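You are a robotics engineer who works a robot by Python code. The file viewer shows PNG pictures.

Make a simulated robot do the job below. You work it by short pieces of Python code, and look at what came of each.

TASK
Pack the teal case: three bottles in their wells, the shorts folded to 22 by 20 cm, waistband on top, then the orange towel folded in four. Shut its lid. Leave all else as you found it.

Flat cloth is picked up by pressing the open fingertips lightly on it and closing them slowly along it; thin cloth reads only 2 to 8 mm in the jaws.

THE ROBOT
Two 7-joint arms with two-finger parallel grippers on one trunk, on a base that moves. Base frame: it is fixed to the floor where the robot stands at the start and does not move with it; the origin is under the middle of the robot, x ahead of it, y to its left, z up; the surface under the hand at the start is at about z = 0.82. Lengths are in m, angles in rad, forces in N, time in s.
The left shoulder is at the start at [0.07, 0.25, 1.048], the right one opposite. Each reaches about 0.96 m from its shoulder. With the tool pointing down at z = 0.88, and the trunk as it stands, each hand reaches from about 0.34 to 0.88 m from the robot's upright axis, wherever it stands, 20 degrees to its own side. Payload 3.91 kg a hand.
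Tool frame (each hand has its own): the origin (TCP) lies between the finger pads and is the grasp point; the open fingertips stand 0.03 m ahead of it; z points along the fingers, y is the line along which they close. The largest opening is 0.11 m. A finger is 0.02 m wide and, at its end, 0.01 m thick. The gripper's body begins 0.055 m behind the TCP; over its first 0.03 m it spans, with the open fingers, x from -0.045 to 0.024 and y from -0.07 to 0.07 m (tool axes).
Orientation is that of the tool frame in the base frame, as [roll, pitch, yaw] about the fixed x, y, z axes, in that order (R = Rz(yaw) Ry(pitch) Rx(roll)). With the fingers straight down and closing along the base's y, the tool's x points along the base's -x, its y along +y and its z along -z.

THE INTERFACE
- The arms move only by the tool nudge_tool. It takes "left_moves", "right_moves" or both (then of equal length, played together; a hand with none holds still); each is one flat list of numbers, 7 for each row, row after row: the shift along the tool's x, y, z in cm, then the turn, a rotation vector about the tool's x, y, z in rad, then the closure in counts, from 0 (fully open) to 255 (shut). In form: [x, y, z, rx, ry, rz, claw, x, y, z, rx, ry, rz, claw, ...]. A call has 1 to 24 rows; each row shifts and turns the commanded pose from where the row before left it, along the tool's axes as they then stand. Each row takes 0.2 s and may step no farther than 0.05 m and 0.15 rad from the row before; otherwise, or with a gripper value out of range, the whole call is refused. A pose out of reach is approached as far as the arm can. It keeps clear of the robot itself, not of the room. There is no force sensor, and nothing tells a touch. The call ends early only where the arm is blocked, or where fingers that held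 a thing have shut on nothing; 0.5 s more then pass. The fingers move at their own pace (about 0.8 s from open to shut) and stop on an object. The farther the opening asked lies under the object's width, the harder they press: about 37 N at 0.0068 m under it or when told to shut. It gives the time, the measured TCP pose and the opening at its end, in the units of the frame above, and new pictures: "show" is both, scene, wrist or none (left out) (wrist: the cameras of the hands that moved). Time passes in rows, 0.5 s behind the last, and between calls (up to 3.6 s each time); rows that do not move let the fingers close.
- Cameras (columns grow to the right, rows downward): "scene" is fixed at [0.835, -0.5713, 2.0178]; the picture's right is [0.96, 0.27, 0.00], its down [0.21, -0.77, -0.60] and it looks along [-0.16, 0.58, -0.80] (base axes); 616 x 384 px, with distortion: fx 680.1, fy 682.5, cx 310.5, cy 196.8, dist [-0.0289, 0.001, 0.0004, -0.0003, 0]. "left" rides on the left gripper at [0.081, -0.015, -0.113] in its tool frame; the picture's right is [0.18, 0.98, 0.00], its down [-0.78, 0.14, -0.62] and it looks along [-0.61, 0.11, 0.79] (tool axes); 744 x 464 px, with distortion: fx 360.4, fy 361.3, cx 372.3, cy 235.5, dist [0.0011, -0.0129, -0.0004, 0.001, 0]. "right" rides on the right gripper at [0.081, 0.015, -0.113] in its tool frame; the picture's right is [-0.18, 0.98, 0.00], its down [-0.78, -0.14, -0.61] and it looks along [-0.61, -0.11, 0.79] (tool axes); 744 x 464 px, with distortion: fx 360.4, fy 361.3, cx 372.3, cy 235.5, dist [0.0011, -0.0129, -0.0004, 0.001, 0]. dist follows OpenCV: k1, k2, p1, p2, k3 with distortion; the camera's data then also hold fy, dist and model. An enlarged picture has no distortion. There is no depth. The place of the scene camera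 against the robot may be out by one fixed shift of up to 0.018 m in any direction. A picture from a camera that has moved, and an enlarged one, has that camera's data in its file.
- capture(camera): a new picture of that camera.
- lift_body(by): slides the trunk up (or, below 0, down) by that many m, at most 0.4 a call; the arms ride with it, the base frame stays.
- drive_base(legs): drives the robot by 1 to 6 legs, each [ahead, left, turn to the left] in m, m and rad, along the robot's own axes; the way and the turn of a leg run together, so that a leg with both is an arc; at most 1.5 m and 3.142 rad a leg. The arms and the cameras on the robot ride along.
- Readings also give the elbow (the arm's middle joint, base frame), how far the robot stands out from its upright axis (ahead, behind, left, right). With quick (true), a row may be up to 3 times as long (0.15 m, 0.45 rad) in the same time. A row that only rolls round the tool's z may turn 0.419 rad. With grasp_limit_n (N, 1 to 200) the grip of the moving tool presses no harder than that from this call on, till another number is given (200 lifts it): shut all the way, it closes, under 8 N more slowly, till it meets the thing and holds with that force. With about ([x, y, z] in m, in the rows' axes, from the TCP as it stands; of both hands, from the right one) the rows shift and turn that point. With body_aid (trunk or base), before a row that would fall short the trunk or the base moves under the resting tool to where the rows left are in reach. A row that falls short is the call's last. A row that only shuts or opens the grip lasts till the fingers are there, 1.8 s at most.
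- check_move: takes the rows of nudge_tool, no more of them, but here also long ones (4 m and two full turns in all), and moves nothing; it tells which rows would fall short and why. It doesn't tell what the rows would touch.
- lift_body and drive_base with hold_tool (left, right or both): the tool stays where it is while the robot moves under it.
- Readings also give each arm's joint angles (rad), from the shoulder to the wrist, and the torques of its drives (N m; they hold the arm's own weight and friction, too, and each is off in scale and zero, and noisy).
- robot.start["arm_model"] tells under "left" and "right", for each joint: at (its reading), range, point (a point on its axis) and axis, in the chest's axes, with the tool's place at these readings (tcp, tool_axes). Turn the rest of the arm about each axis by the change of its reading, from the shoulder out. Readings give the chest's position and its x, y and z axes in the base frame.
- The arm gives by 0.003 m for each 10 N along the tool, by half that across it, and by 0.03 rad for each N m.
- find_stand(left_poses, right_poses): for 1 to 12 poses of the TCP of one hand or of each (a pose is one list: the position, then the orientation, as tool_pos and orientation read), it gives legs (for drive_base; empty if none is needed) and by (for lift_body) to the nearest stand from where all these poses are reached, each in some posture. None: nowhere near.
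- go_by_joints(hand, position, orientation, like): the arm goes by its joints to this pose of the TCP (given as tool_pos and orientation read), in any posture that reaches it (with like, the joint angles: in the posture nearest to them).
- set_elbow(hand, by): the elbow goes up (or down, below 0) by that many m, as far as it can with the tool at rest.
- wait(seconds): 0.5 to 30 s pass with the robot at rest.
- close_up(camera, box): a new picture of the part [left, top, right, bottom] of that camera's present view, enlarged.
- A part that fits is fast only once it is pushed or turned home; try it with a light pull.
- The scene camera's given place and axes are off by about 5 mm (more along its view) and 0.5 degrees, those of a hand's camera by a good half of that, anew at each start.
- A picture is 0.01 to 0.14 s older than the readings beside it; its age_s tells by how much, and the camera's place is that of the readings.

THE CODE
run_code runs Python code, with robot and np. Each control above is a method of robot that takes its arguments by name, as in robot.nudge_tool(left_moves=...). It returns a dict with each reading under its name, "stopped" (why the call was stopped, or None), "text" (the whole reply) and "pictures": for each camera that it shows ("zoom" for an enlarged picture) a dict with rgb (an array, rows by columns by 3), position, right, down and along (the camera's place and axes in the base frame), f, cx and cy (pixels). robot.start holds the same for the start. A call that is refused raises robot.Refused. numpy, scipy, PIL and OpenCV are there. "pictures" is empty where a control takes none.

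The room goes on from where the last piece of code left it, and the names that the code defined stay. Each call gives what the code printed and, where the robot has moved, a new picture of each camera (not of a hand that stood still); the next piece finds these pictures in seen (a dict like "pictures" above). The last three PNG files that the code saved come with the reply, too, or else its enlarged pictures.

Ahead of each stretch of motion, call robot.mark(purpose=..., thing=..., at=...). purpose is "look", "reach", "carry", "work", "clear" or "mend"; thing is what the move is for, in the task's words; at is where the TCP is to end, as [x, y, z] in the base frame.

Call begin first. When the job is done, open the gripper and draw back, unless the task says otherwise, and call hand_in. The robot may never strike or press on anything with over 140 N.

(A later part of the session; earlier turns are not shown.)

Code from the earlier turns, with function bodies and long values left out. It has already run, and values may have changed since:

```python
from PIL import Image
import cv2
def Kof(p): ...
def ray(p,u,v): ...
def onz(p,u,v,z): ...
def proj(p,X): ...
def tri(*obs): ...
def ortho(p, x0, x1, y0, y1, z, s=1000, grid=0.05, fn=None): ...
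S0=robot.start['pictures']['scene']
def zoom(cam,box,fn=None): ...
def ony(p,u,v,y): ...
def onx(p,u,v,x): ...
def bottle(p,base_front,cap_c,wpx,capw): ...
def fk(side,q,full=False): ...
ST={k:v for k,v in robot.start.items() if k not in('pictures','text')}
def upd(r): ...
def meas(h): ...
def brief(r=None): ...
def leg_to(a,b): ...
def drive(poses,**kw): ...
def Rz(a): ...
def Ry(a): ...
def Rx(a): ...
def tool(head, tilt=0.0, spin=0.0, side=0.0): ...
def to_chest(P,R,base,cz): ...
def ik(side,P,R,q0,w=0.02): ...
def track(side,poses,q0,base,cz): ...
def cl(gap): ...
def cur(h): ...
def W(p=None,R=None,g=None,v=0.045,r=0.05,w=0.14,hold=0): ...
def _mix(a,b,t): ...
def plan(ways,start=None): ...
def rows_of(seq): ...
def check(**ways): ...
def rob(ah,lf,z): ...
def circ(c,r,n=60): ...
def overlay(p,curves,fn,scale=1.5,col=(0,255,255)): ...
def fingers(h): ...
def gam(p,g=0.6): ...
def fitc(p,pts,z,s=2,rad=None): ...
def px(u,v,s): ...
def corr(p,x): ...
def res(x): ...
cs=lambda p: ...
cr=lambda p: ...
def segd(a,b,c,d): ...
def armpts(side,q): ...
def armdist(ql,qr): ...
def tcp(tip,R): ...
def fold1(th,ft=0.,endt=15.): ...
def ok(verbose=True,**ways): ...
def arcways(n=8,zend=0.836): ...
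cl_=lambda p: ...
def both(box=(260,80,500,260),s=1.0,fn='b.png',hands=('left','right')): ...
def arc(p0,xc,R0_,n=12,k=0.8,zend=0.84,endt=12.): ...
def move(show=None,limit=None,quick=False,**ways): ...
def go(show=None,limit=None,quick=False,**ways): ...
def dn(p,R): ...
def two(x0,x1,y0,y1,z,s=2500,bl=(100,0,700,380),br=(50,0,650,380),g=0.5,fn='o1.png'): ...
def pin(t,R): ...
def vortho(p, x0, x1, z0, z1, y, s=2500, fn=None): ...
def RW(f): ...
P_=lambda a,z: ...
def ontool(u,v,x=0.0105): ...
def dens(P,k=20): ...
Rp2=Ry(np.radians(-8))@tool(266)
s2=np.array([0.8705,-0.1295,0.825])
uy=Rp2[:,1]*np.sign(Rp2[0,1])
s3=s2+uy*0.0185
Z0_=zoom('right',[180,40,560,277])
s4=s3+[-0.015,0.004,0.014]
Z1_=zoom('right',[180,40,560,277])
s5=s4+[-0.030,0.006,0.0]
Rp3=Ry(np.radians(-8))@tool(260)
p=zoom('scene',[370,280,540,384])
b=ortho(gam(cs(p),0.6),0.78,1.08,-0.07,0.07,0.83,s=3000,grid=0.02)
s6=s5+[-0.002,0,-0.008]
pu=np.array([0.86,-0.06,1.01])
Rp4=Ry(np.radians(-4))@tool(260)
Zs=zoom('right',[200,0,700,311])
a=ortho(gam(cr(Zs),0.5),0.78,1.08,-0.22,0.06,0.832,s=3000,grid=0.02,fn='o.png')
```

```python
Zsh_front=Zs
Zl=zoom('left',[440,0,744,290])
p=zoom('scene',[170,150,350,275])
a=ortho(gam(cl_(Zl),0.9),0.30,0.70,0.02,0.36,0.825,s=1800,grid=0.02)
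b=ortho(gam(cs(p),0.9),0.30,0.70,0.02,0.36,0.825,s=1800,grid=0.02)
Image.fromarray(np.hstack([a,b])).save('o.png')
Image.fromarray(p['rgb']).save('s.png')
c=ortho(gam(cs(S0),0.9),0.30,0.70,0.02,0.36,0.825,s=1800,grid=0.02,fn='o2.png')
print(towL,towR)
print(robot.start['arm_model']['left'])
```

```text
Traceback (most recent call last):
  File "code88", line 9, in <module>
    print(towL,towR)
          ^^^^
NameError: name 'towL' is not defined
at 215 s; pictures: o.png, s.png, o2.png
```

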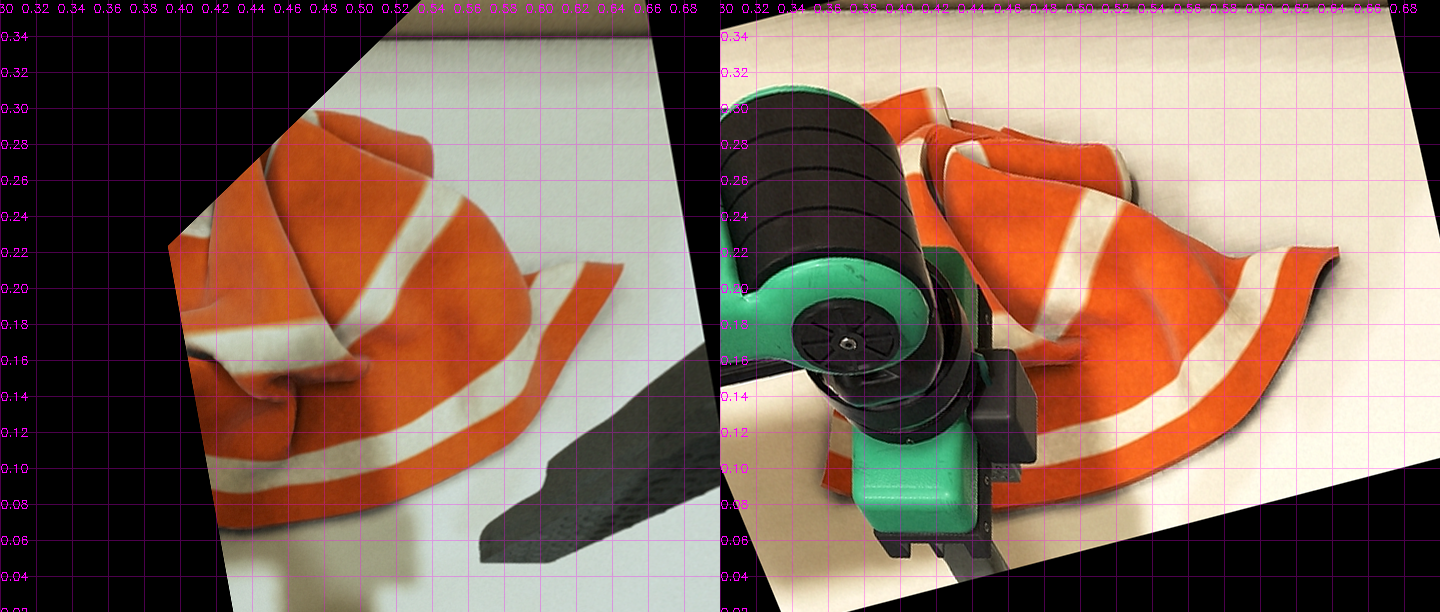

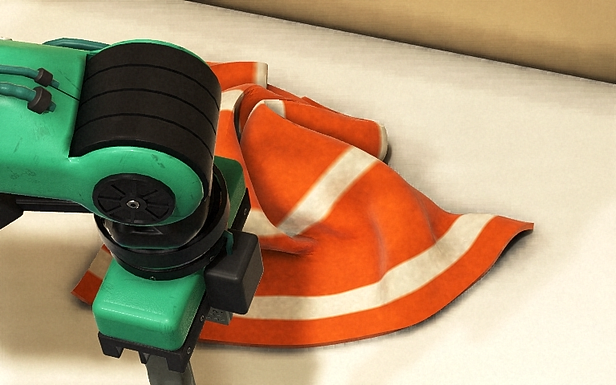

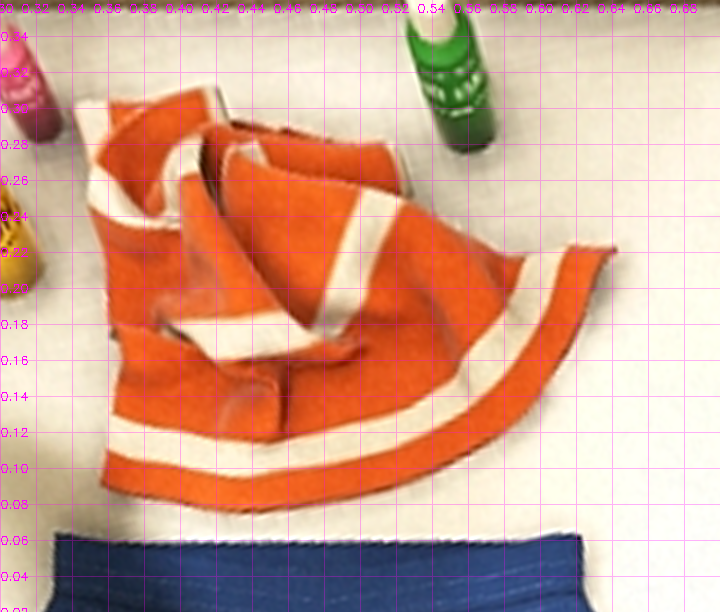

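```python
base=(0.54,-0.55,np.radians(85));cz=1.283
ql=ST['left_joint angles'];qr=ST['right_joint angles']
def TL(h,s=0): return tool(h,side=s)
print('left');track('left',[([0.365,0.034,1.0],tool(12)),([0.377,0.095,0.85],tool(-11)),([0.35,0.09,1.1],tool(-5,side=10)),([0.315,0.06,1.38],tool(0,side=30)),([0.315,-0.15,1.1],tool(0,side=0)),([0.315,0.09,0.87],tool(0)),([0.31,-0.13,0.85],tool(90)),([0.5,-0.15,1.15],tool(45)),([0.81,-0.165,1.3],tool(0,side=15)),([0.81,0.01,1.06],tool(0)),([0.81,-0.165,0.89],tool(0))],ql,base,cz)
print('right');track('right',[([0.636,0.01,1.0],tool(243)),([0.625,0.204,0.85],tool(243,-10)),([0.62,0.15,1.1],tool(215)),([0.62,0.06,1.38],tool(180,side=-30)),([0.62,-0.15,1.1],tool(180)),([0.62,0.09,0.87],tool(180)),([0.31,0.08,0.85],tool(270)),([0.66,0.0,1.15],tool(225)),([1.03,-0.165,1.3],tool(180,side=-15)),([1.03,0.01,1.06],tool(180)),([1.03,-0.165,0.89],tool(180))],qr,base,cz)
print('right end grasp');track('left',[([0.315,0.09,0.87],tool(0)),([0.63,-0.13,0.85],tool(90))],ql,base,cz);track('right',[([0.62,0.09,0.87],tool(180)),([0.63,0.08,0.85],tool(270))],qr,base,cz)
print(tool(0,side=30)[:,2],tool(180,side=-30)[:,2])
```

```text
left
   [0.36 0.03 1.  ] q [ 1.46  0.81 -1.66  1.81  1.45 -1.42 -0.26] err 0.000 margin 0.59 elbow [ 0.05 -0.15  1.25]
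   [0.38 0.1  0.85] q [ 1.14  0.63 -1.54  1.42  1.25 -1.3  -0.85] err 0.000 margin 0.71 elbow [ 0.11 -0.14  1.14]
   [0.35 0.09 1.1 ] q [ 1.62  0.83 -1.63  1.77  1.46 -1.44 -0.62] err 0.000 margin 0.57 elbow [ 0.04 -0.15  1.3 ]
   [0.32 0.06 1.38] q [ 2.16  0.91 -1.62  1.84  1.59 -1.6  -0.57] err 0.000 margin 0.41 elbow [ 0.01 -0.22  1.43]
   [ 0.32 -0.15  1.1 ] q [ 1.69  1.15 -1.69  2.42  1.6  -1.53 -0.21] err 0.000 margin 0.09 elbow [-0.04 -0.25  1.3 ]
   [0.32 0.09 0.87] q [ 1.16  0.76 -1.53  1.49  1.29 -1.3  -0.72] err 0.000 margin 0.70 elbow [ 0.06 -0.16  1.16]
   [ 0.31 -0.13  0.85] q [ 0.83  1.04 -1.45  2.13  0.97 -1.34  1.23] err 0.000 margin 0.39 elbow [-0.02 -0.27  1.14]
   [ 0.5  -0.15  1.15] q [ 1.86  0.55 -1.7   2.24  1.79 -1.44  0.95] err 0.000 margin 0.28 elbow [ 0.13 -0.11  1.38]
   [ 0.81 -0.16  1.3 ] q [ 2.18 -0.25 -1.57  1.45  1.92 -1.54  0.21] err 0.000 margin 0.15 elbow [ 0.44 -0.16  1.5 ]
   [0.81 0.01 1.06] q [ 1.55 -0.26 -1.64  1.    1.59 -1.5  -0.22] err 0.000 margin 0.14 elbow [ 0.45 -0.09  1.27]
   [ 0.81 -0.16  0.89] q [ 1.15 -0.25 -1.7   1.36  1.18 -1.47  0.17] err 0.000 margin 0.15 elbow [ 0.44 -0.12  1.13]
right
   [0.64 0.01 1.  ] q [ 1.55  0.4  -1.79  1.68 -1.61  1.35  1.67] err 0.000 margin 0.66 elbow [ 0.96 -0.14  1.27]
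   [0.62 0.2  0.85] q [ 1.25 -0.03 -1.68  0.63 -1.86  1.18  1.14] err 0.000 margin 0.37 elbow [ 0.8  -0.12  1.15]
   [0.62 0.15 1.1 ] q [ 1.68  0.17 -1.76  1.11 -1.4   1.47  1.79] err 0.000 margin 0.54 elbow [ 0.88 -0.11  1.32]
   [0.62 0.06 1.38] q [ 2.21  0.36 -1.72  1.61 -1.45  1.42  2.72] err 0.000 margin 0.28 elbow [ 0.95 -0.21  1.51]
   [ 0.62 -0.15  1.1 ] q [ 2.29  0.22 -2.28  2.17 -1.12  0.83  3.  ] err 0.000 margin 0.00 elbow [ 0.89 -0.21  1.53]
   [0.62 0.09 0.87] q [ 1.28  0.22 -1.71  1.2  -1.77  1.28  2.52] err 0.000 margin 0.48 elbow [ 0.9  -0.13  1.17]
   [0.31 0.08 0.85] q [ 1.13 -0.4  -1.57  0.65 -1.96  1.22  1.  ] err 0.032 margin 0.00 elbow [ 0.65 -0.16  1.13]
   [0.66 0.   1.15] q [ 1.87  0.47 -1.8   1.75 -1.33  1.44  1.94] err 0.000 margin 0.57 elbow [ 0.99 -0.17  1.39]
   [ 1.03 -0.16  1.3 ] q [ 1.93  1.5  -1.34  2.09 -1.38  1.84  2.11] err 0.000 margin 0.17 elbow [ 1.2  -0.49  1.3 ]
   [1.03 0.01 1.06] q [ 1.57  1.1  -1.65  1.6  -1.58  1.49  1.98] err 0.000 margin 0.52 elbow [ 1.16 -0.34  1.28]
   [ 1.03 -0.16  0.89] q [ 0.82  1.39 -1.31  1.97 -1.89  1.19  2.12] err 0.000 margin 0.54 elbow [ 1.19 -0.47  1.22]
right end grasp
   [0.32 0.09 0.87] q [ 1.16  0.76 -1.53  1.49  1.29 -1.31 -0.72] err 0.000 margin 0.70 elbow [ 0.06 -0.16  1.16]
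   [ 0.63 -0.13  0.85] q [ 1.1   0.21 -1.71  1.74  1.07 -1.43  1.69] err 0.000 margin 0.58 elbow [ 0.27 -0.1   1.1 ]
   [0.62 0.09 0.87] q [ 1.29  0.22 -1.73  1.2  -1.75  1.27  2.52] err 0.000 margin 0.48 elbow [ 0.9  -0.13  1.17]
   [0.63 0.08 0.85] q [ 1.25  0.24 -1.73  1.23 -1.79  1.26  0.96] err 0.000 margin 0.64 elbow [ 0.9  -0.14  1.16]
[ 0.         0.5       -0.8660254] [ 6.12323400e-17  5.00000000e-01 -8.66025404e-01]
at 215 s; pictures: none, as the robot has not moved
```

```python
robot.mark(purpose='reach',thing='the orange towel',at=[0.633,0.20,0.85])
go(right=[W([0.76,-0.09,1.0],tool(235),g=0.036)])
r=drive([(0.53,-0.55,np.radians(83))]);brief()
p=zoom('scene',[360,270,540,384])
b=ortho(gam(cs(p),0.6),0.78,1.08,-0.22,0.06,0.835,s=3000,grid=0.02)
a=ortho(gam(cr(Zsh_front),0.5),0.78,1.08,-0.22,0.06,0.830,s=3000,grid=0.02)
Image.fromarray(np.hstack([b,a])).save('o.png')
```

```text
6 rows right [ 0.7583 -0.0902  1.0015] err mm [-1.7 -0.2  1.5] rot [-0.004 -0.005  0.   ] gap 0.0355 q [ 1.69  0.35 -1.96  1.67 -1.5   1.23  1.6 ] elb [ 1.04 -0.3   1.32]
legs [[0.072 0.036 0.172]]
left [0.3763, 0.0412, 0.9994] [-3.14, 0.003, -2.971] gap 0.0492 q [1.494, 0.817, -1.71, 1.841, 1.464, -1.391, -0.239] elb [0.0501, -0.1269, 1.2591]
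right [0.6443, 0.015, 1.0014] [3.138, -0.002, 1.133] gap 0.0355 q [1.686, 0.358, -1.955, 1.677, -1.501, 1.222, 1.602] elb [0.9549, -0.1459, 1.3201]
t 218.1 base [0.5287, -0.5476, 1.442] chest [0.5296, -0.5412, 1.2833] out [0.67, 0.29, 0.6, 0.45] stopped None
at 218 s; pictures: scene, right, left, o.png
```

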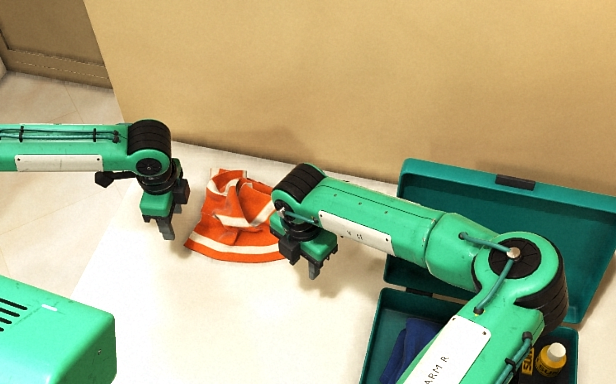

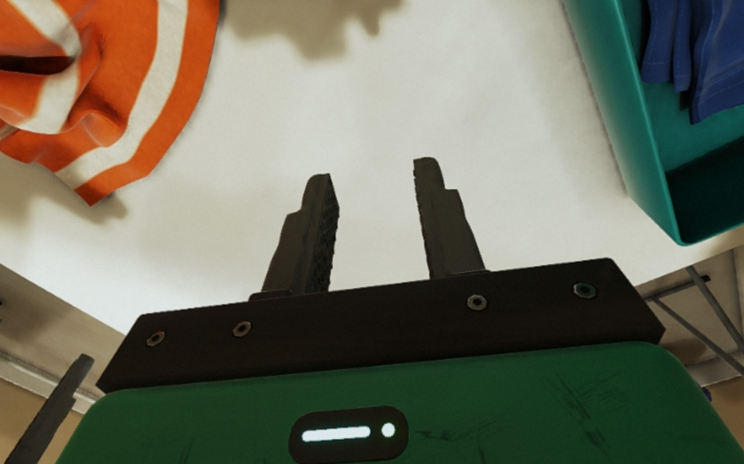

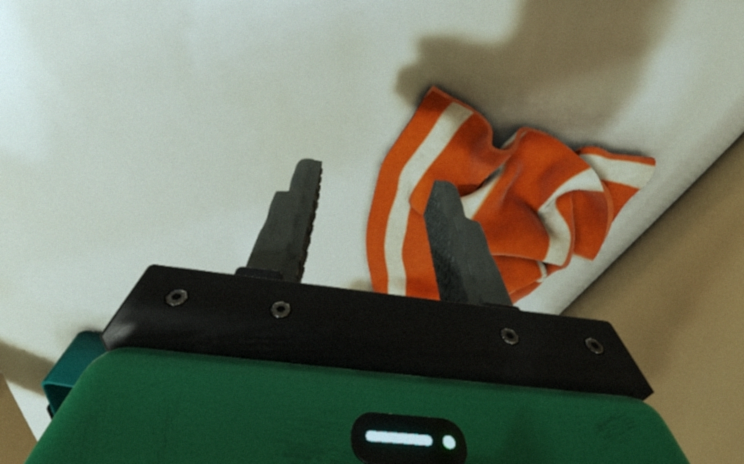

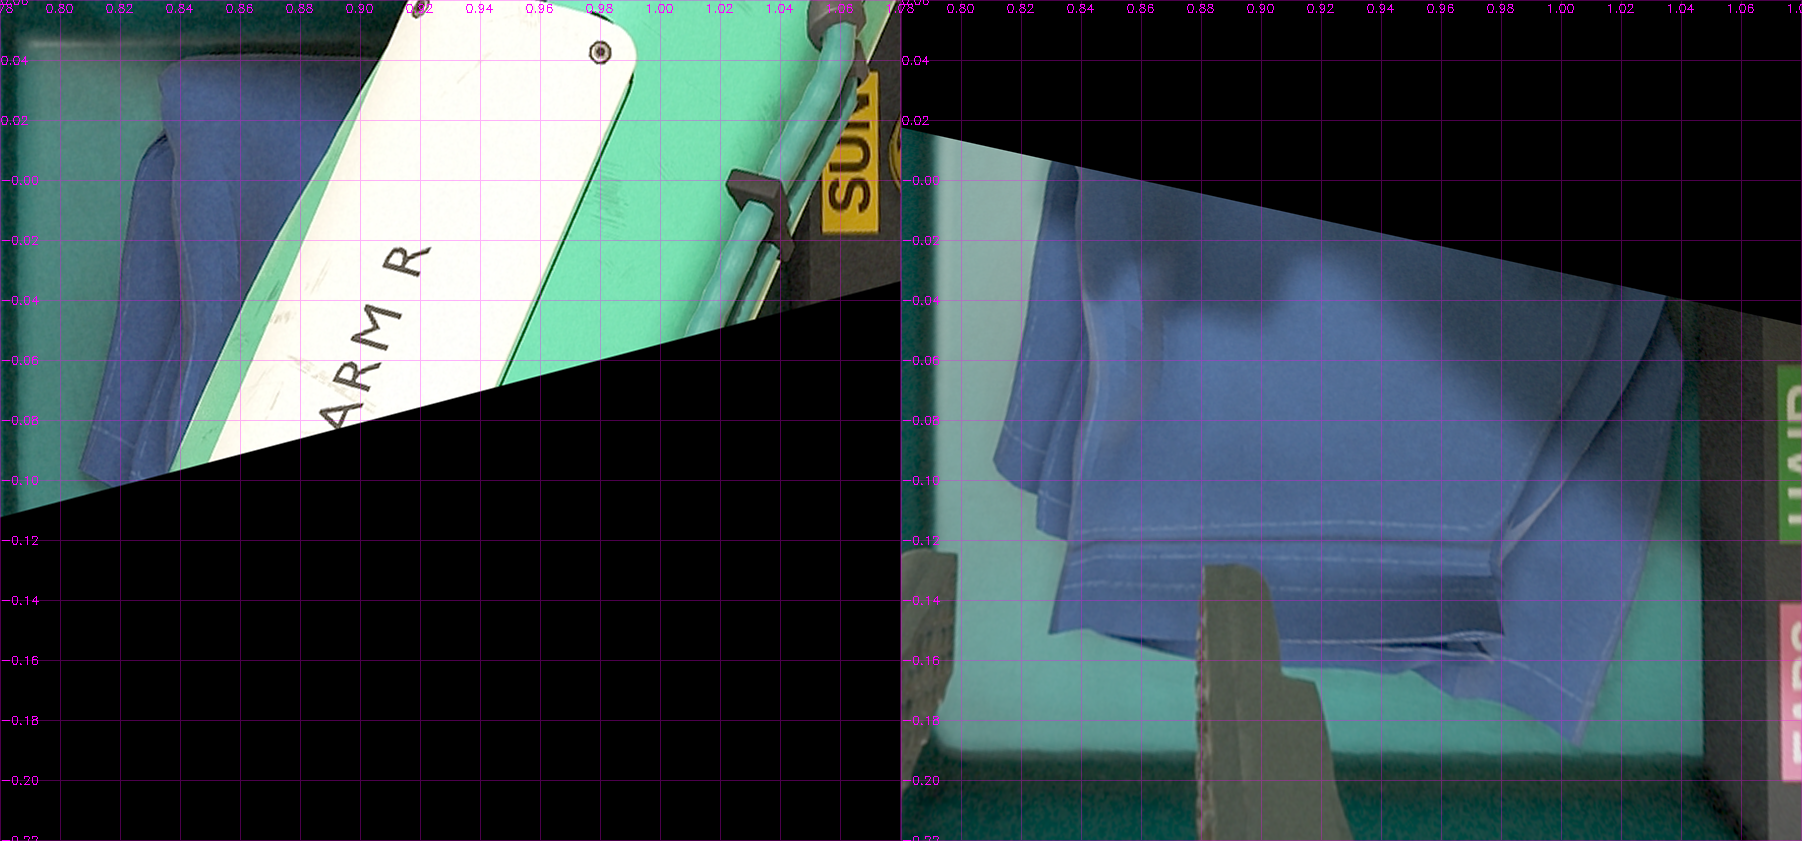

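```python
RLt=tool(-11);RRt=tool(243,-8)
robot.mark(purpose='reach',thing='the orange towel',at=[0.625,0.204,0.85])
go(left=[W([0.379,0.092,0.915],RLt,g=0.036)],right=[W(tcp([0.621,0.197,0.885],RRt),RRt,g=0.036)])
Zl=zoom('left',[200,0,600,250]);Zr=zoom('right',[170,0,570,250])
a=ortho(gam(cl_(Zl),0.8),0.33,0.47,0.04,0.18,0.825,s=4500,grid=0.01)
b=ortho(gam(cr(Zr),0.8),0.55,0.69,0.12,0.26,0.825,s=4500,grid=0.01)
Image.fromarray(np.hstack([a,b])).save('o.png')
```

```text
6 rows left [0.3789 0.0921 0.9148] err mm [-0.1  0.1 -0.2] rot [-0.003 -0.005 -0.004] gap 0.0372 q [ 1.39  0.71 -1.76  1.59  1.42 -1.26 -0.73] elb [ 0.08 -0.11  1.22]
6 rows right [0.6189 0.1937 0.914 ] err mm [-0.2  0.4 -0.7] rot [0.001 0.001 0.002] gap 0.0355 q [ 1.46  0.   -1.95  0.84 -1.54  1.16  1.23] elb [ 0.82 -0.11  1.23]
at 220 s; pictures: scene, right, left, o.png
```

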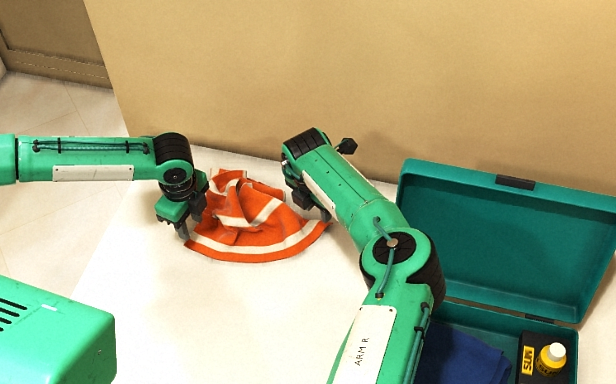

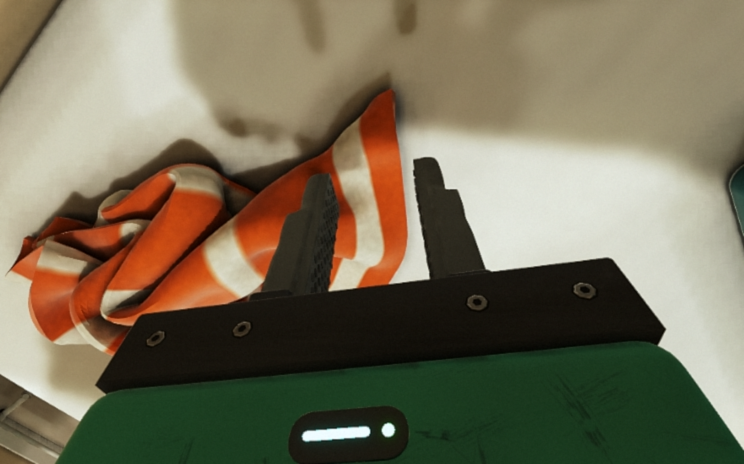

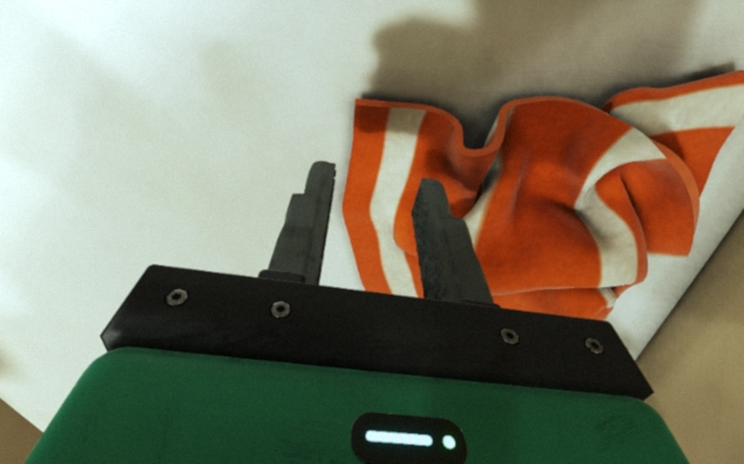

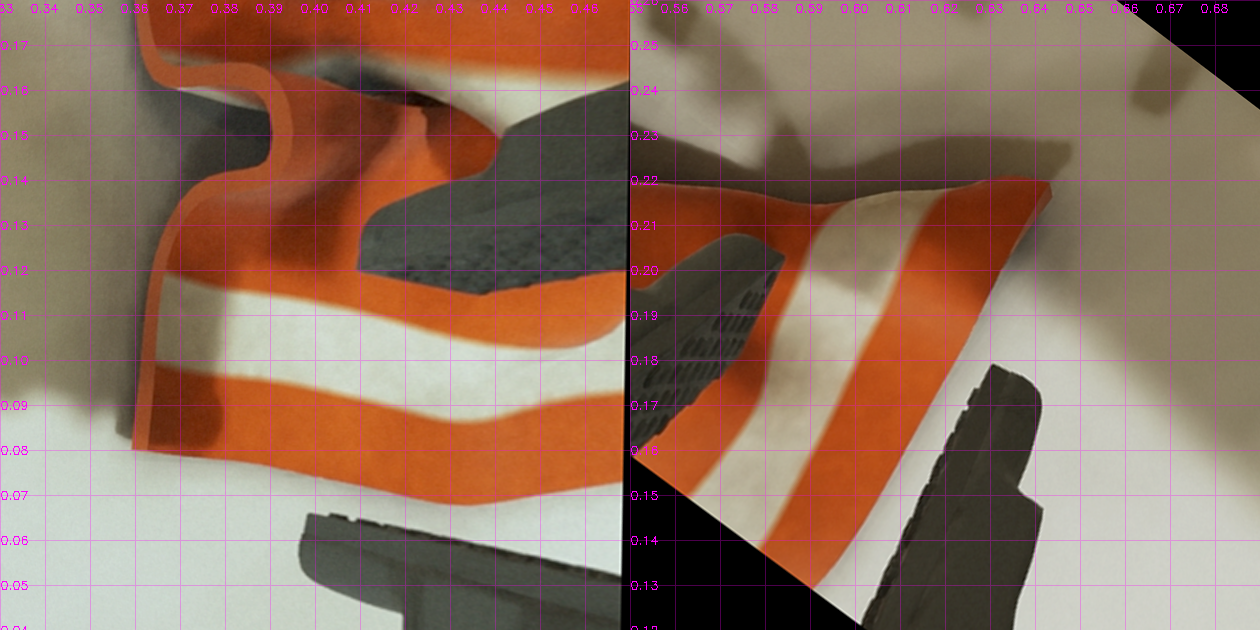

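```python
RLt=tool(-8,side=5);RRt=tool(246,-8,side=-5)
gl=np.array([0.3785,0.090,0.8195]);gr=np.array([0.6195,0.2005,0.821])
nl=RLt[:,1]*np.sign(RLt[1,1]);nr=RRt[:,1]*np.sign(-RRt[0,1]);print(nl,nr)
robot.mark(purpose='reach',thing='the orange towel',at=list(map(float,tcp(gr,RRt))))
go(left=[W(tcp(gl+[0,0,0.02],RLt),RLt,v=0.022,r=0.01),W(tcp(gl,RLt),RLt,v=0.008,r=0),W(tcp(gl+nl*0.015,RLt),RLt,g=0,v=0.0025,r=0,hold=2)],
   right=[W(tcp(gr+[0,0,0.02],RRt),RRt),W(tcp(gr,RRt),RRt),W(tcp(gr+nr*0.015,RRt),RRt,g=0)])
Z=both((250,70,510,232))
```

```text
[0.13864351 0.9864998  0.08715574] [-0.91500275  0.39410782  0.08630755]
16 rows left [0.381  0.1016 0.8526] err mm [ 0.8 -0.6  1.9] rot [ 0.003 -0.002 -0.002] gap 0.0046 q [ 1.28  0.68 -1.78  1.52  1.27 -1.12 -0.64] elb [ 0.1  -0.11  1.19]
16 rows right [0.6067 0.2024 0.8544] err mm [0.2 0.9 2.5] rot [ 0.003  0.004 -0.001] gap 0.0043 q [ 1.34 -0.04 -1.92  0.69 -1.55  1.02  1.09] elb [ 0.8  -0.12  1.18]
at 224 s; pictures: scene, right, left, b.png
```

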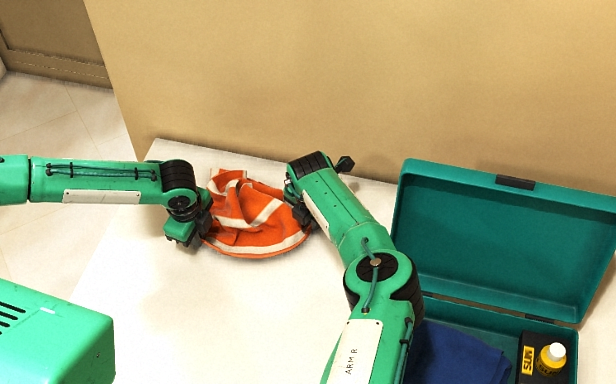

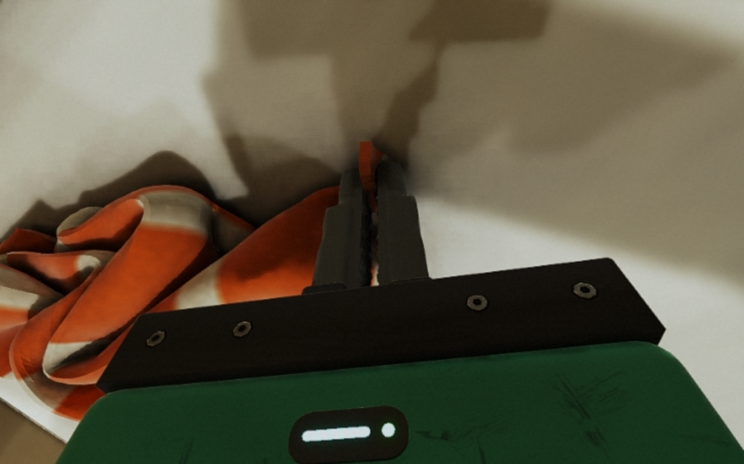

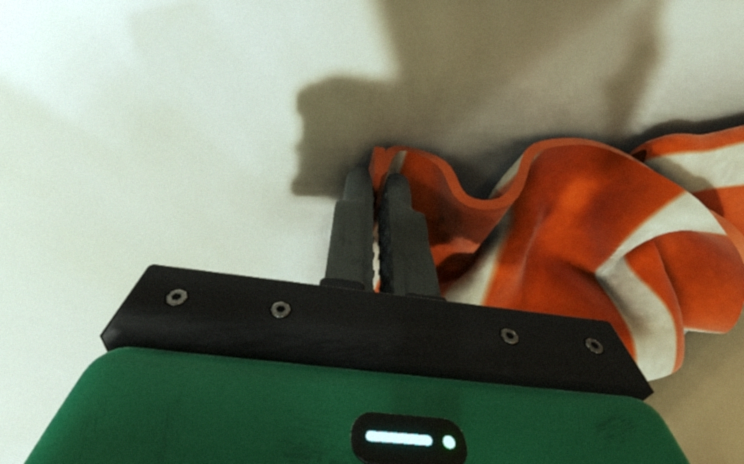

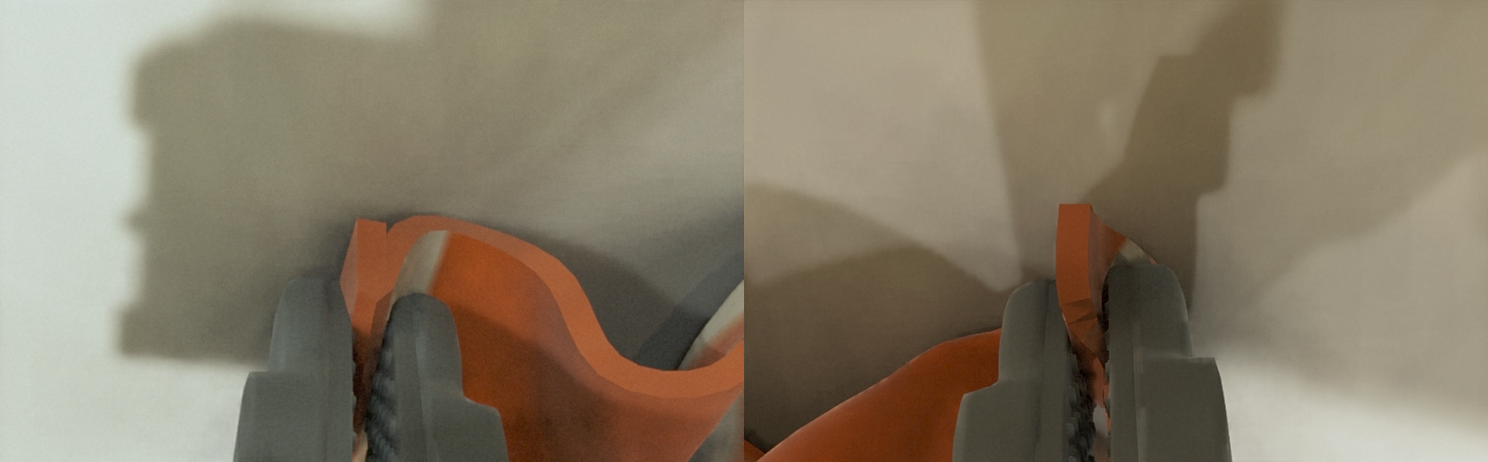

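```python
def pair(cx,cy,z,d,th,side=0.,tiltout=0.,**k):
    e=np.array([np.cos(np.radians(th)),np.sin(np.radians(th)),0]);c=np.array([cx,cy,z])
    Rl=tool(th,tiltout,side=side);Rr=tool(th+180,tiltout,side=-side)
    return W(tcp(c-e*d/2,Rl),Rl,**k),W(tcp(c+e*d/2,Rr),Rr,**k)
def unz(ps): return dict(left=[a for a,b in ps],right=[b for a,b in ps])
w1=(W(tcp([0.372,0.10,0.90],tool(0,side=5)),tool(0,side=5),v=0.025,r=0.04),W(tcp([0.612,0.20,0.90],tool(230,-5,side=-5)),tool(230,-5,side=-5)))
ps=[w1,pair(0.48,0.135,1.08,0.285,16,10,v=0.04),pair(0.47,0.11,1.35,0.292,12,25,v=0.04)]
robot.mark(purpose='carry',thing='the orange towel',at=list(map(float,ps[-1][1]['p'])))
go(**unz(ps))
p=zoom('scene',[100,20,400,300]);Image.fromarray(p['rgb']).save('s.png')
```

```text
16 rows left [0.3297 0.0666 1.3769] err mm [-0.1 -0.6 -0.3] rot [-0.001 -0.003  0.001] gap 0.0044 q [ 2.05  0.85 -1.46  1.81  1.56 -1.82 -0.32] elb [ 0.04 -0.16  1.41]
16 rows right [0.6158 0.1278 1.3767] err mm [ 0.4 -0.2 -0.5] rot [-0.001 -0.002 -0.   ] gap 0.0038 q [ 2.11  0.27 -1.69  1.32 -1.36  1.4   2.3 ] elb [ 0.92 -0.19  1.48]
at 228 s; pictures: scene, right, left, s.png
```

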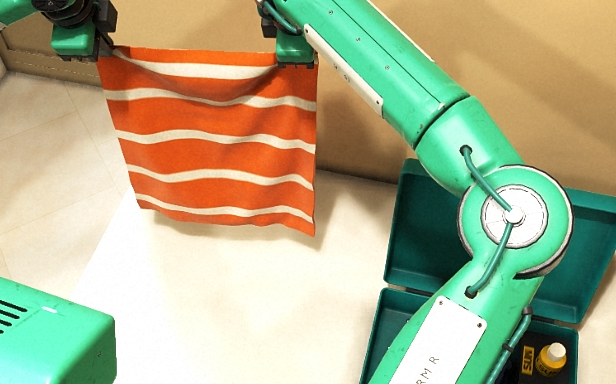

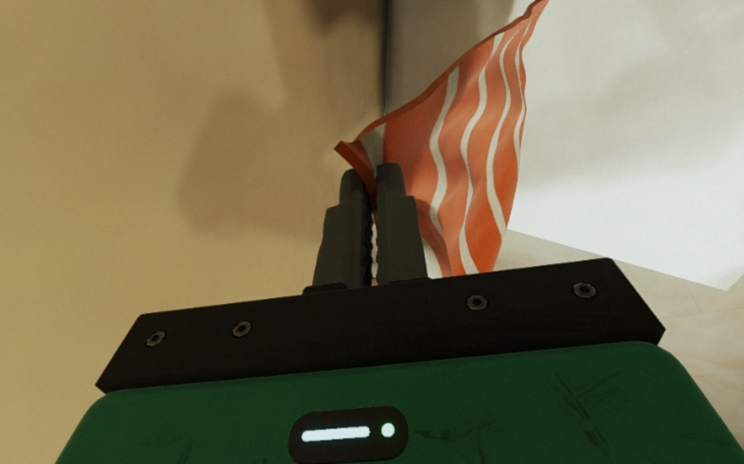

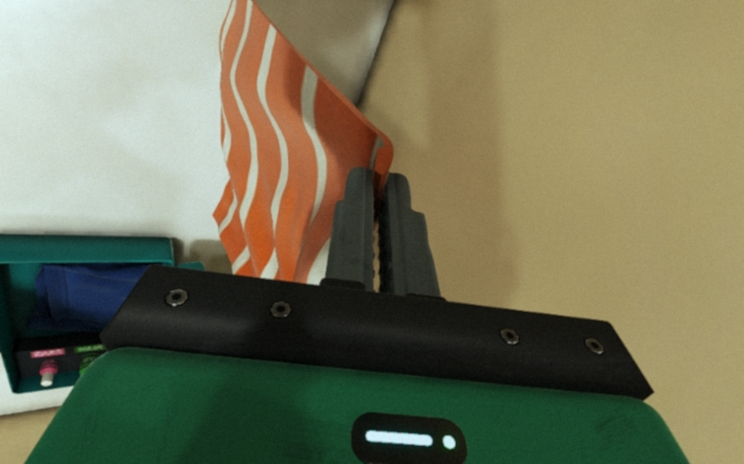

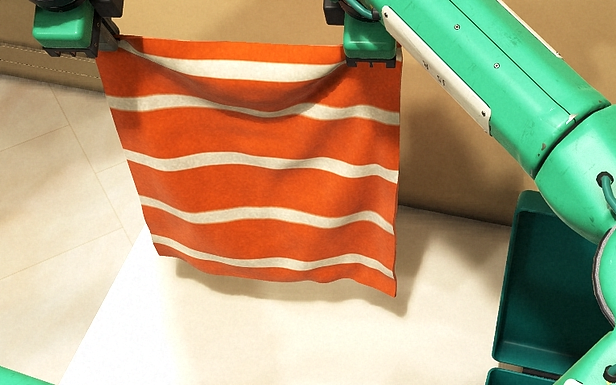

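```python
Ps=zoom('scene',[120,130,340,267]);Pl=zoom('left',[150,150,330,262]);Pr=zoom('right',[400,0,620,137])
Image.fromarray(Ps['rgb']).save('s.png');Image.fromarray(np.hstack([Pl['rgb'],Pr['rgb'][:Pl['rgb'].shape[0]]]) if Pl['rgb'].shape[0]<=Pr['rgb'].shape[0] else Pl['rgb']).save('l.png')
print(Ps['rgb'].shape,Pl['rgb'].shape,Pr['rgb'].shape)
```

```text
(385, 616, 3) (462, 744, 3) (462, 744, 3)
at 232 s; pictures: s.png, l.png
```

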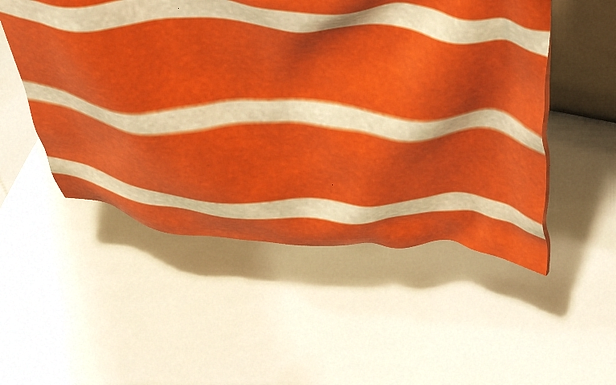

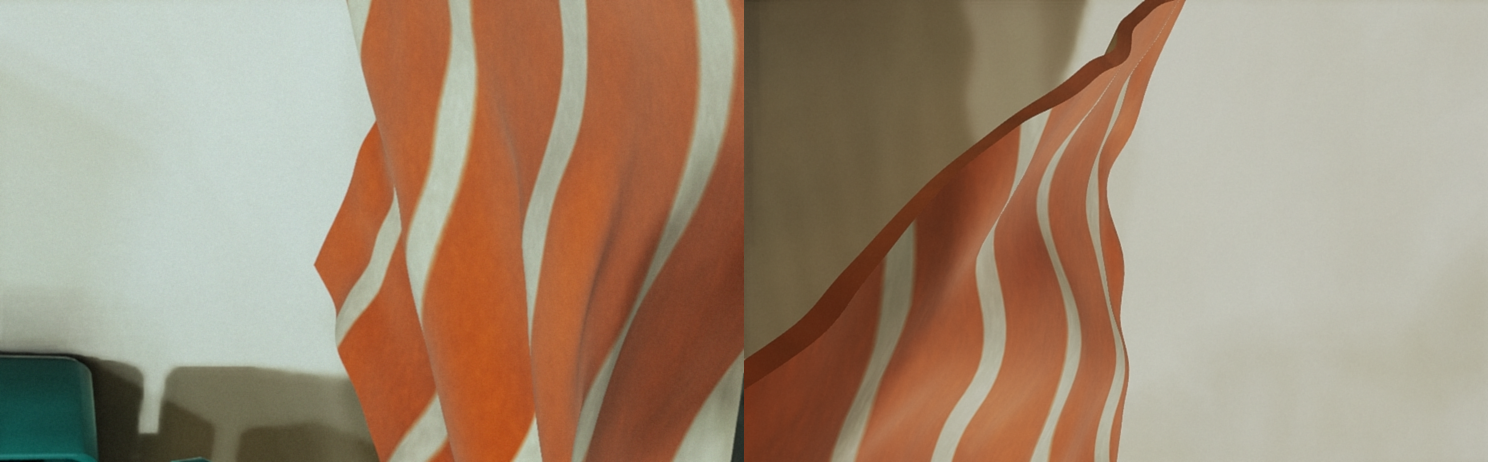

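```python
print(tri((cs(Ps),547,274),(cl_(Pl),315,264)))
print('stripe5 low',tri((cs(Ps),545,238),(cl_(Pl),336,343)))
for nm,uv in dict(L=(65,197),m1=(180,233),m2=(300,243),m3=(390,247),m4=(445,240),R=(547,274)).items():
    print(nm,[np.round(onz(cs(Ps),*uv,z),3).tolist() for z in (0.87,0.885,0.90)])
```

```text
(array([0.6308994 , 0.11702187, 0.94485785]), [0.0041698967363174065, 0.004169896736317413])
stripe5 low (array([0.6319883 , 0.11592064, 0.99301642]), [0.001125720105340497, 0.001125720105340452])
L [[0.251, 0.148, 0.87], [0.259, 0.138, 0.885], [0.266, 0.129, 0.9]]
m1 [[0.347, 0.138, 0.87], [0.353, 0.129, 0.885], [0.36, 0.12, 0.9]]
m2 [[0.436, 0.152, 0.87], [0.441, 0.142, 0.885], [0.446, 0.133, 0.9]]
m3 [[0.501, 0.165, 0.87], [0.505, 0.155, 0.885], [0.51, 0.146, 0.9]]
m4 [[0.538, 0.181, 0.87], [0.542, 0.171, 0.885], [0.546, 0.161, 0.9]]
R [[0.619, 0.171, 0.87], [0.621, 0.161, 0.885], [0.624, 0.151, 0.9]]
at 232 s; pictures: none, as the robot has not moved
```

```python
Ps=zoom('scene',[240,150,380,237]);Pl=zoom('left',[170,160,310,290])
Ps=zoom('scene',[220,150,370,250])
Image.fromarray(Ps['rgb']).save('s.png');Image.fromarray(Pl['rgb']).save('l.png')
print(ST['time'],Ps.get('age_s'))
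Pf=zoom('scene',[60,20,380,260])
# rectify on the vertical plane through the grips
th=np.radians(12);e=np.array([np.cos(th),np.sin(th),0]);c0=np.array([0.47,0.112,0])
ss=np.arange(-0.25,0.25,0.0007);zz=np.arange(1.40,0.82,-0.0007)
A_,B_=np.meshgrid(ss,zz);Pp=c0+A_[...,None]*e+B_[...,None]*np.array([0,0,1.])
uv=proj(cs(Pf),Pp.reshape(-1,3)).reshape(*A_.shape,2).astype(np.float32)
im=cv2.remap(np.ascontiguousarray(Pf['rgb']),uv[...,0],uv[...,1],cv2.INTER_CUBIC)
for zt in np.arange(0.85,1.4,0.05):
    r_=int((1.40-zt)/0.0007);cv2.line(im,(0,r_),(im.shape[1],r_),(255,0,255),1);cv2.putText(im,f'{zt:.2f}',(0,r_-2),0,0.45,(255,0,255),1)
for st in np.arange(-0.2,0.21,0.05):
    c_=int((st+0.25)/0.0007);cv2.line(im,(c_,0),(c_,im.shape[0]),(255,0,255),1)
Image.fromarray(im).save('o.png')
```

```text
227.7 0.096
at 232 s; pictures: s.png, l.png, o.png
```

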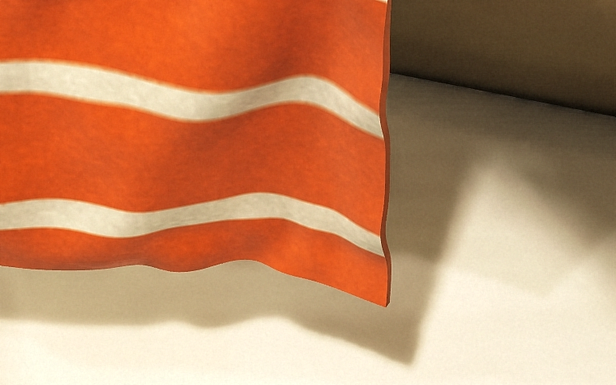

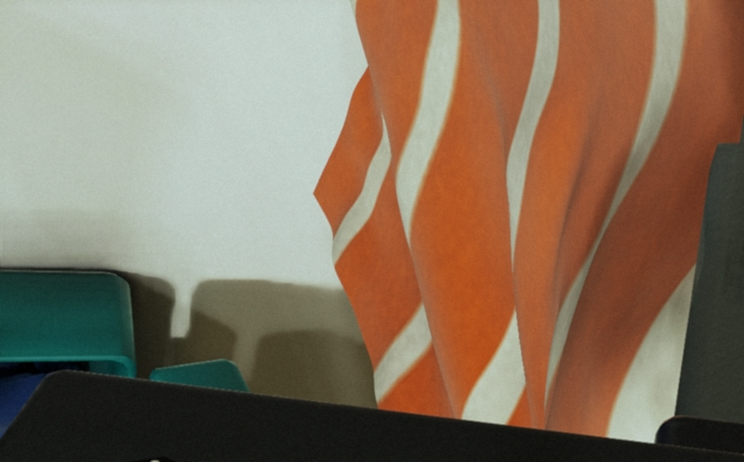

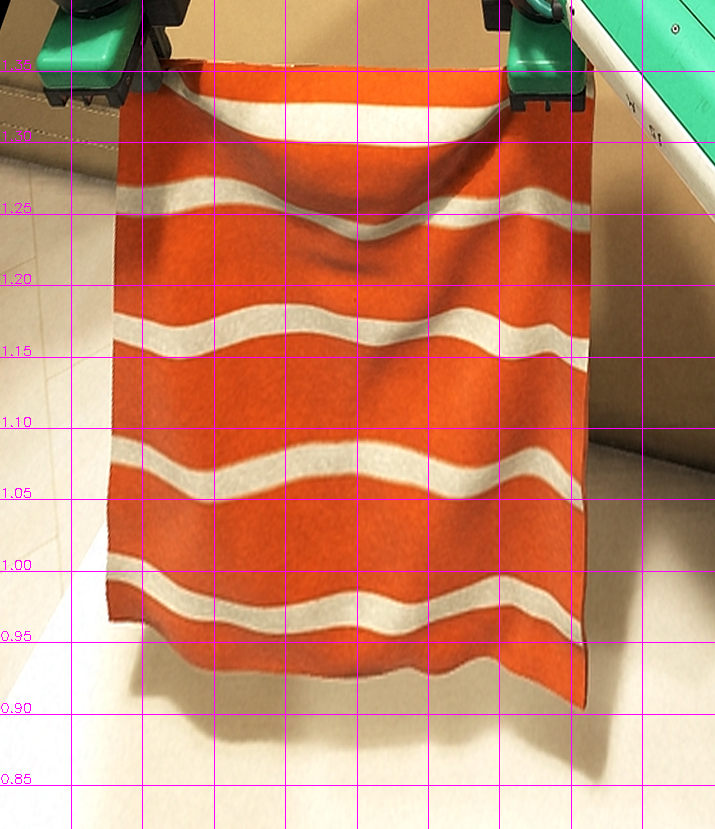

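```python
th=12;nn=np.array([-np.sin(np.radians(th)),np.cos(np.radians(th))])
cA=np.array([0.458,0.115])
def at(s,z,side,d=0.292,**k):
    c=cA+nn*s;return pair(c[0],c[1],z,d,th,side,**k)
ps=[at(0.0,1.262,18,v=0.025,r=0.03),at(-0.12,1.15,3,v=0.025),at(-0.245,1.035,-12,v=0.025)]
robot.mark(purpose='work',thing='the orange towel',at=list(map(float,ps[-1][1]['p'])))
go(**unz(ps))
p=zoom('scene',[110,180,400,384]);Image.fromarray(p['rgb']).save('s.png')
ortho(cs(p),0.22,0.76,-0.22,0.22,0.824,s=1800,grid=0.02,fn='o.png');
```

```text
18 rows left [ 0.3653 -0.1486  1.0643] err mm [ 0.5  0.3 -0. ] rot [-0.001 -0.006  0.003] gap 0.0043 q [ 1.56  1.01 -1.66  2.34  1.7  -1.48  0.08] elb [-0.01 -0.18  1.28]
18 rows right [ 0.6507 -0.0878  1.064 ] err mm [ 0.2  0.4 -0.3] rot [ 0.    -0.002 -0.   ] gap 0.0038 q [ 1.8   0.43 -1.92  1.91 -1.26  1.36  2.62] elb [ 0.98 -0.16  1.36]
at 237 s; pictures: scene, right, left, s.png, o.png
```

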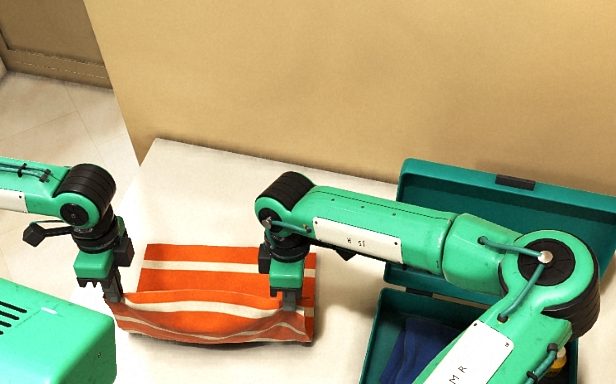

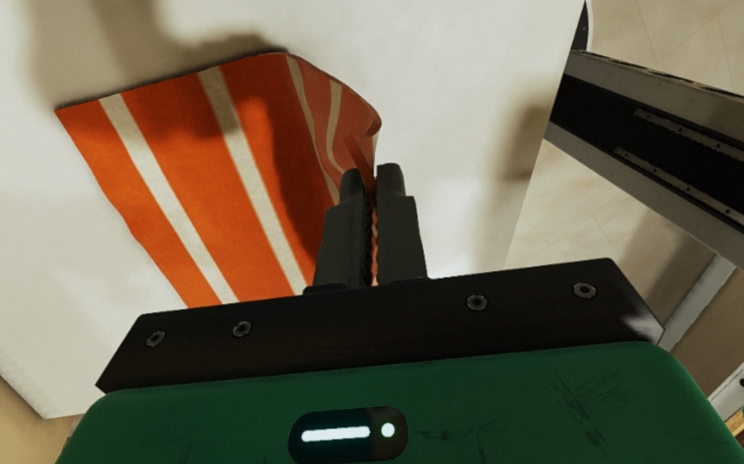

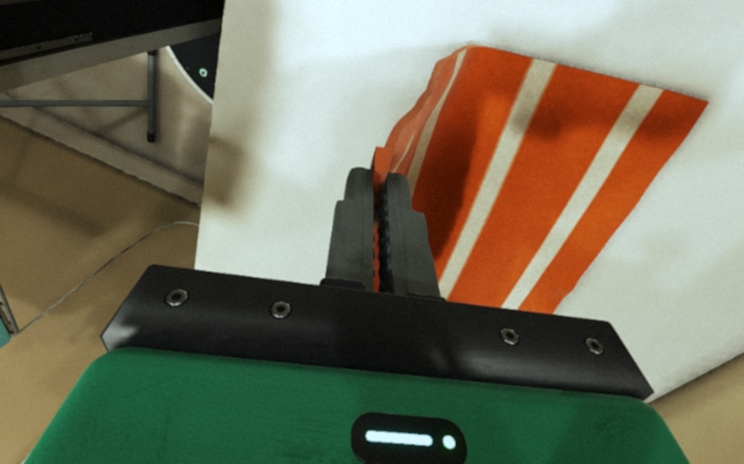

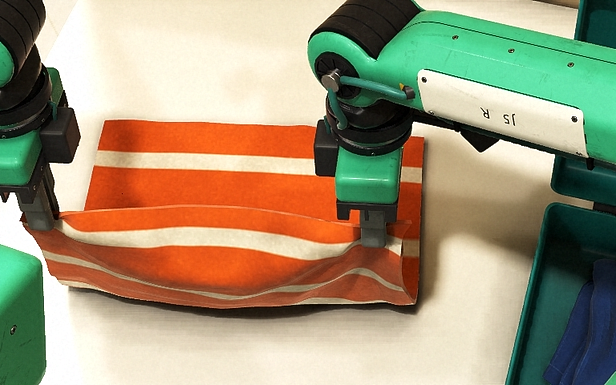

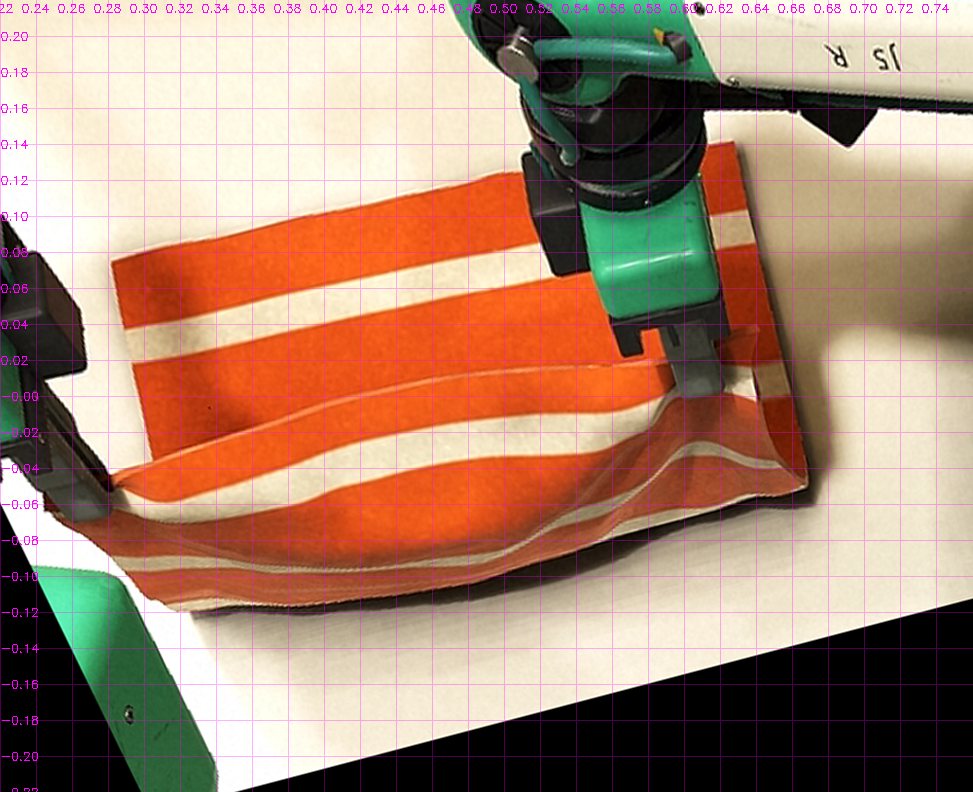

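```python
Pl=zoom('left',[560,40,744,155]);Pr=zoom('right',[0,50,184,165])
def tipcorner(P,sign):
    im=P['rgb'].astype(int);m=(im[...,0]-im[...,2]>70)&(im[...,0]>1.6*im[...,1])
    ys,xs=np.nonzero(m);k=np.argmax(sign*xs-0.5*ys);return xs[k],ys[k]
ul=tipcorner(Pl,1);ur=tipcorner(Pr,-1)
FL=onz(cl_(Pl),*ul,0.823);FR=onz(cr(Pr),*ur,0.823);print(ul,ur,FL,FR,np.linalg.norm(FR-FL))
th=np.degrees(np.arctan2(*(FR-FL)[[1,0]]));print(th)
```

```text
(np.int64(590), np.int64(253)) (np.int64(229), np.int64(248)) [0.28155308 0.06583174 0.823     ] [0.62965904 0.13819097 0.823     ] 0.35554693275287813
11.742597774109077
at 237 s; pictures: 346_zoom.png, 347_zoom.png
```

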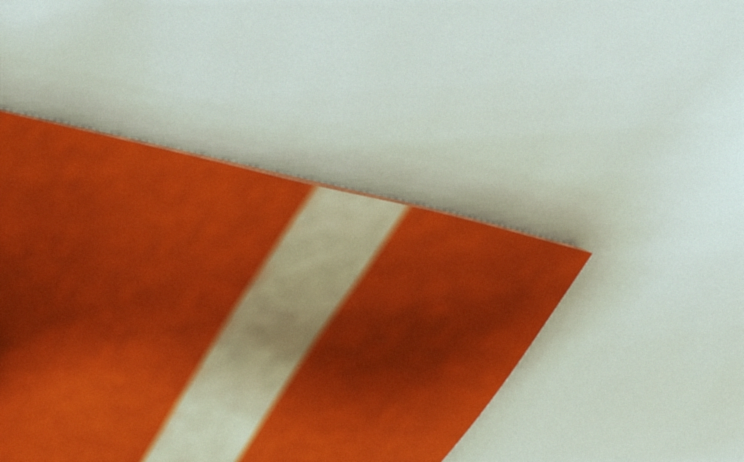

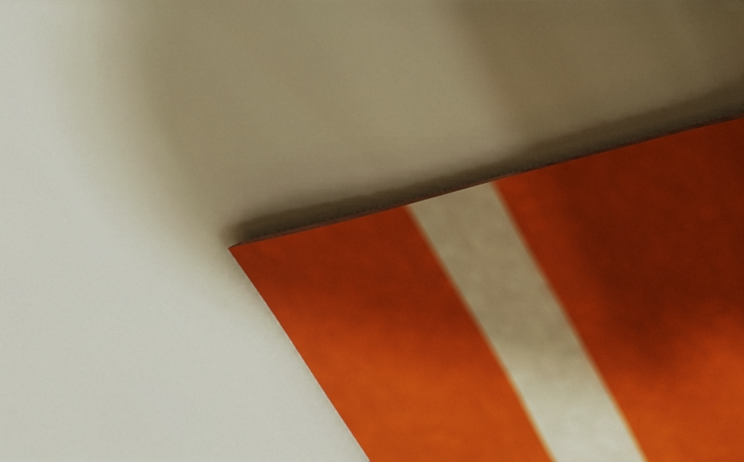

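```python
e2=np.array([np.cos(np.radians(th)),np.sin(np.radians(th))]);nn=np.array([-e2[1],e2[0]])
cA=((FL[:2]+0.022*e2)+(FR[:2]-0.034*e2))/2
ps=[at(-0.175,1.01,-12,0.295,v=0.025,r=0.04),at(-0.11,0.962,-12,0.297,v=0.025,r=0.04),at(-0.058,0.895,-14,0.299,v=0.02,r=0.03),at(-0.034,0.85,-16,0.299,v=0.012)]
robot.mark(purpose='work',thing='the orange towel',at=list(map(float,ps[-1][1]['p'])))
go(**unz(ps))
Z=both((150,20,600,300))
p=zoom('scene',[110,200,380,368]);ortho(cs(p),0.22,0.76,-0.22,0.22,0.828,s=1800,grid=0.02,fn='o.png');
```

```text
16 rows left [0.3091 0.0446 0.8785] err mm [ 0.5 -0.6 -0.3] rot [ 0.001 -0.001  0.003] gap 0.0043 q [ 1.3   0.83 -1.74  1.54  1.64 -1.33 -0.55] elb [ 0.04 -0.14  1.2 ]
16 rows right [0.6019 0.1061 0.8782] err mm [ 0.6  0.1 -0.6] rot [ 0.002 -0.002  0.001] gap 0.0038 q [ 1.4  -0.03 -1.97  0.82 -1.29  1.41  2.06] elb [ 0.8  -0.12  1.21]
at 241 s; pictures: scene, right, left, b.png, o.png
```

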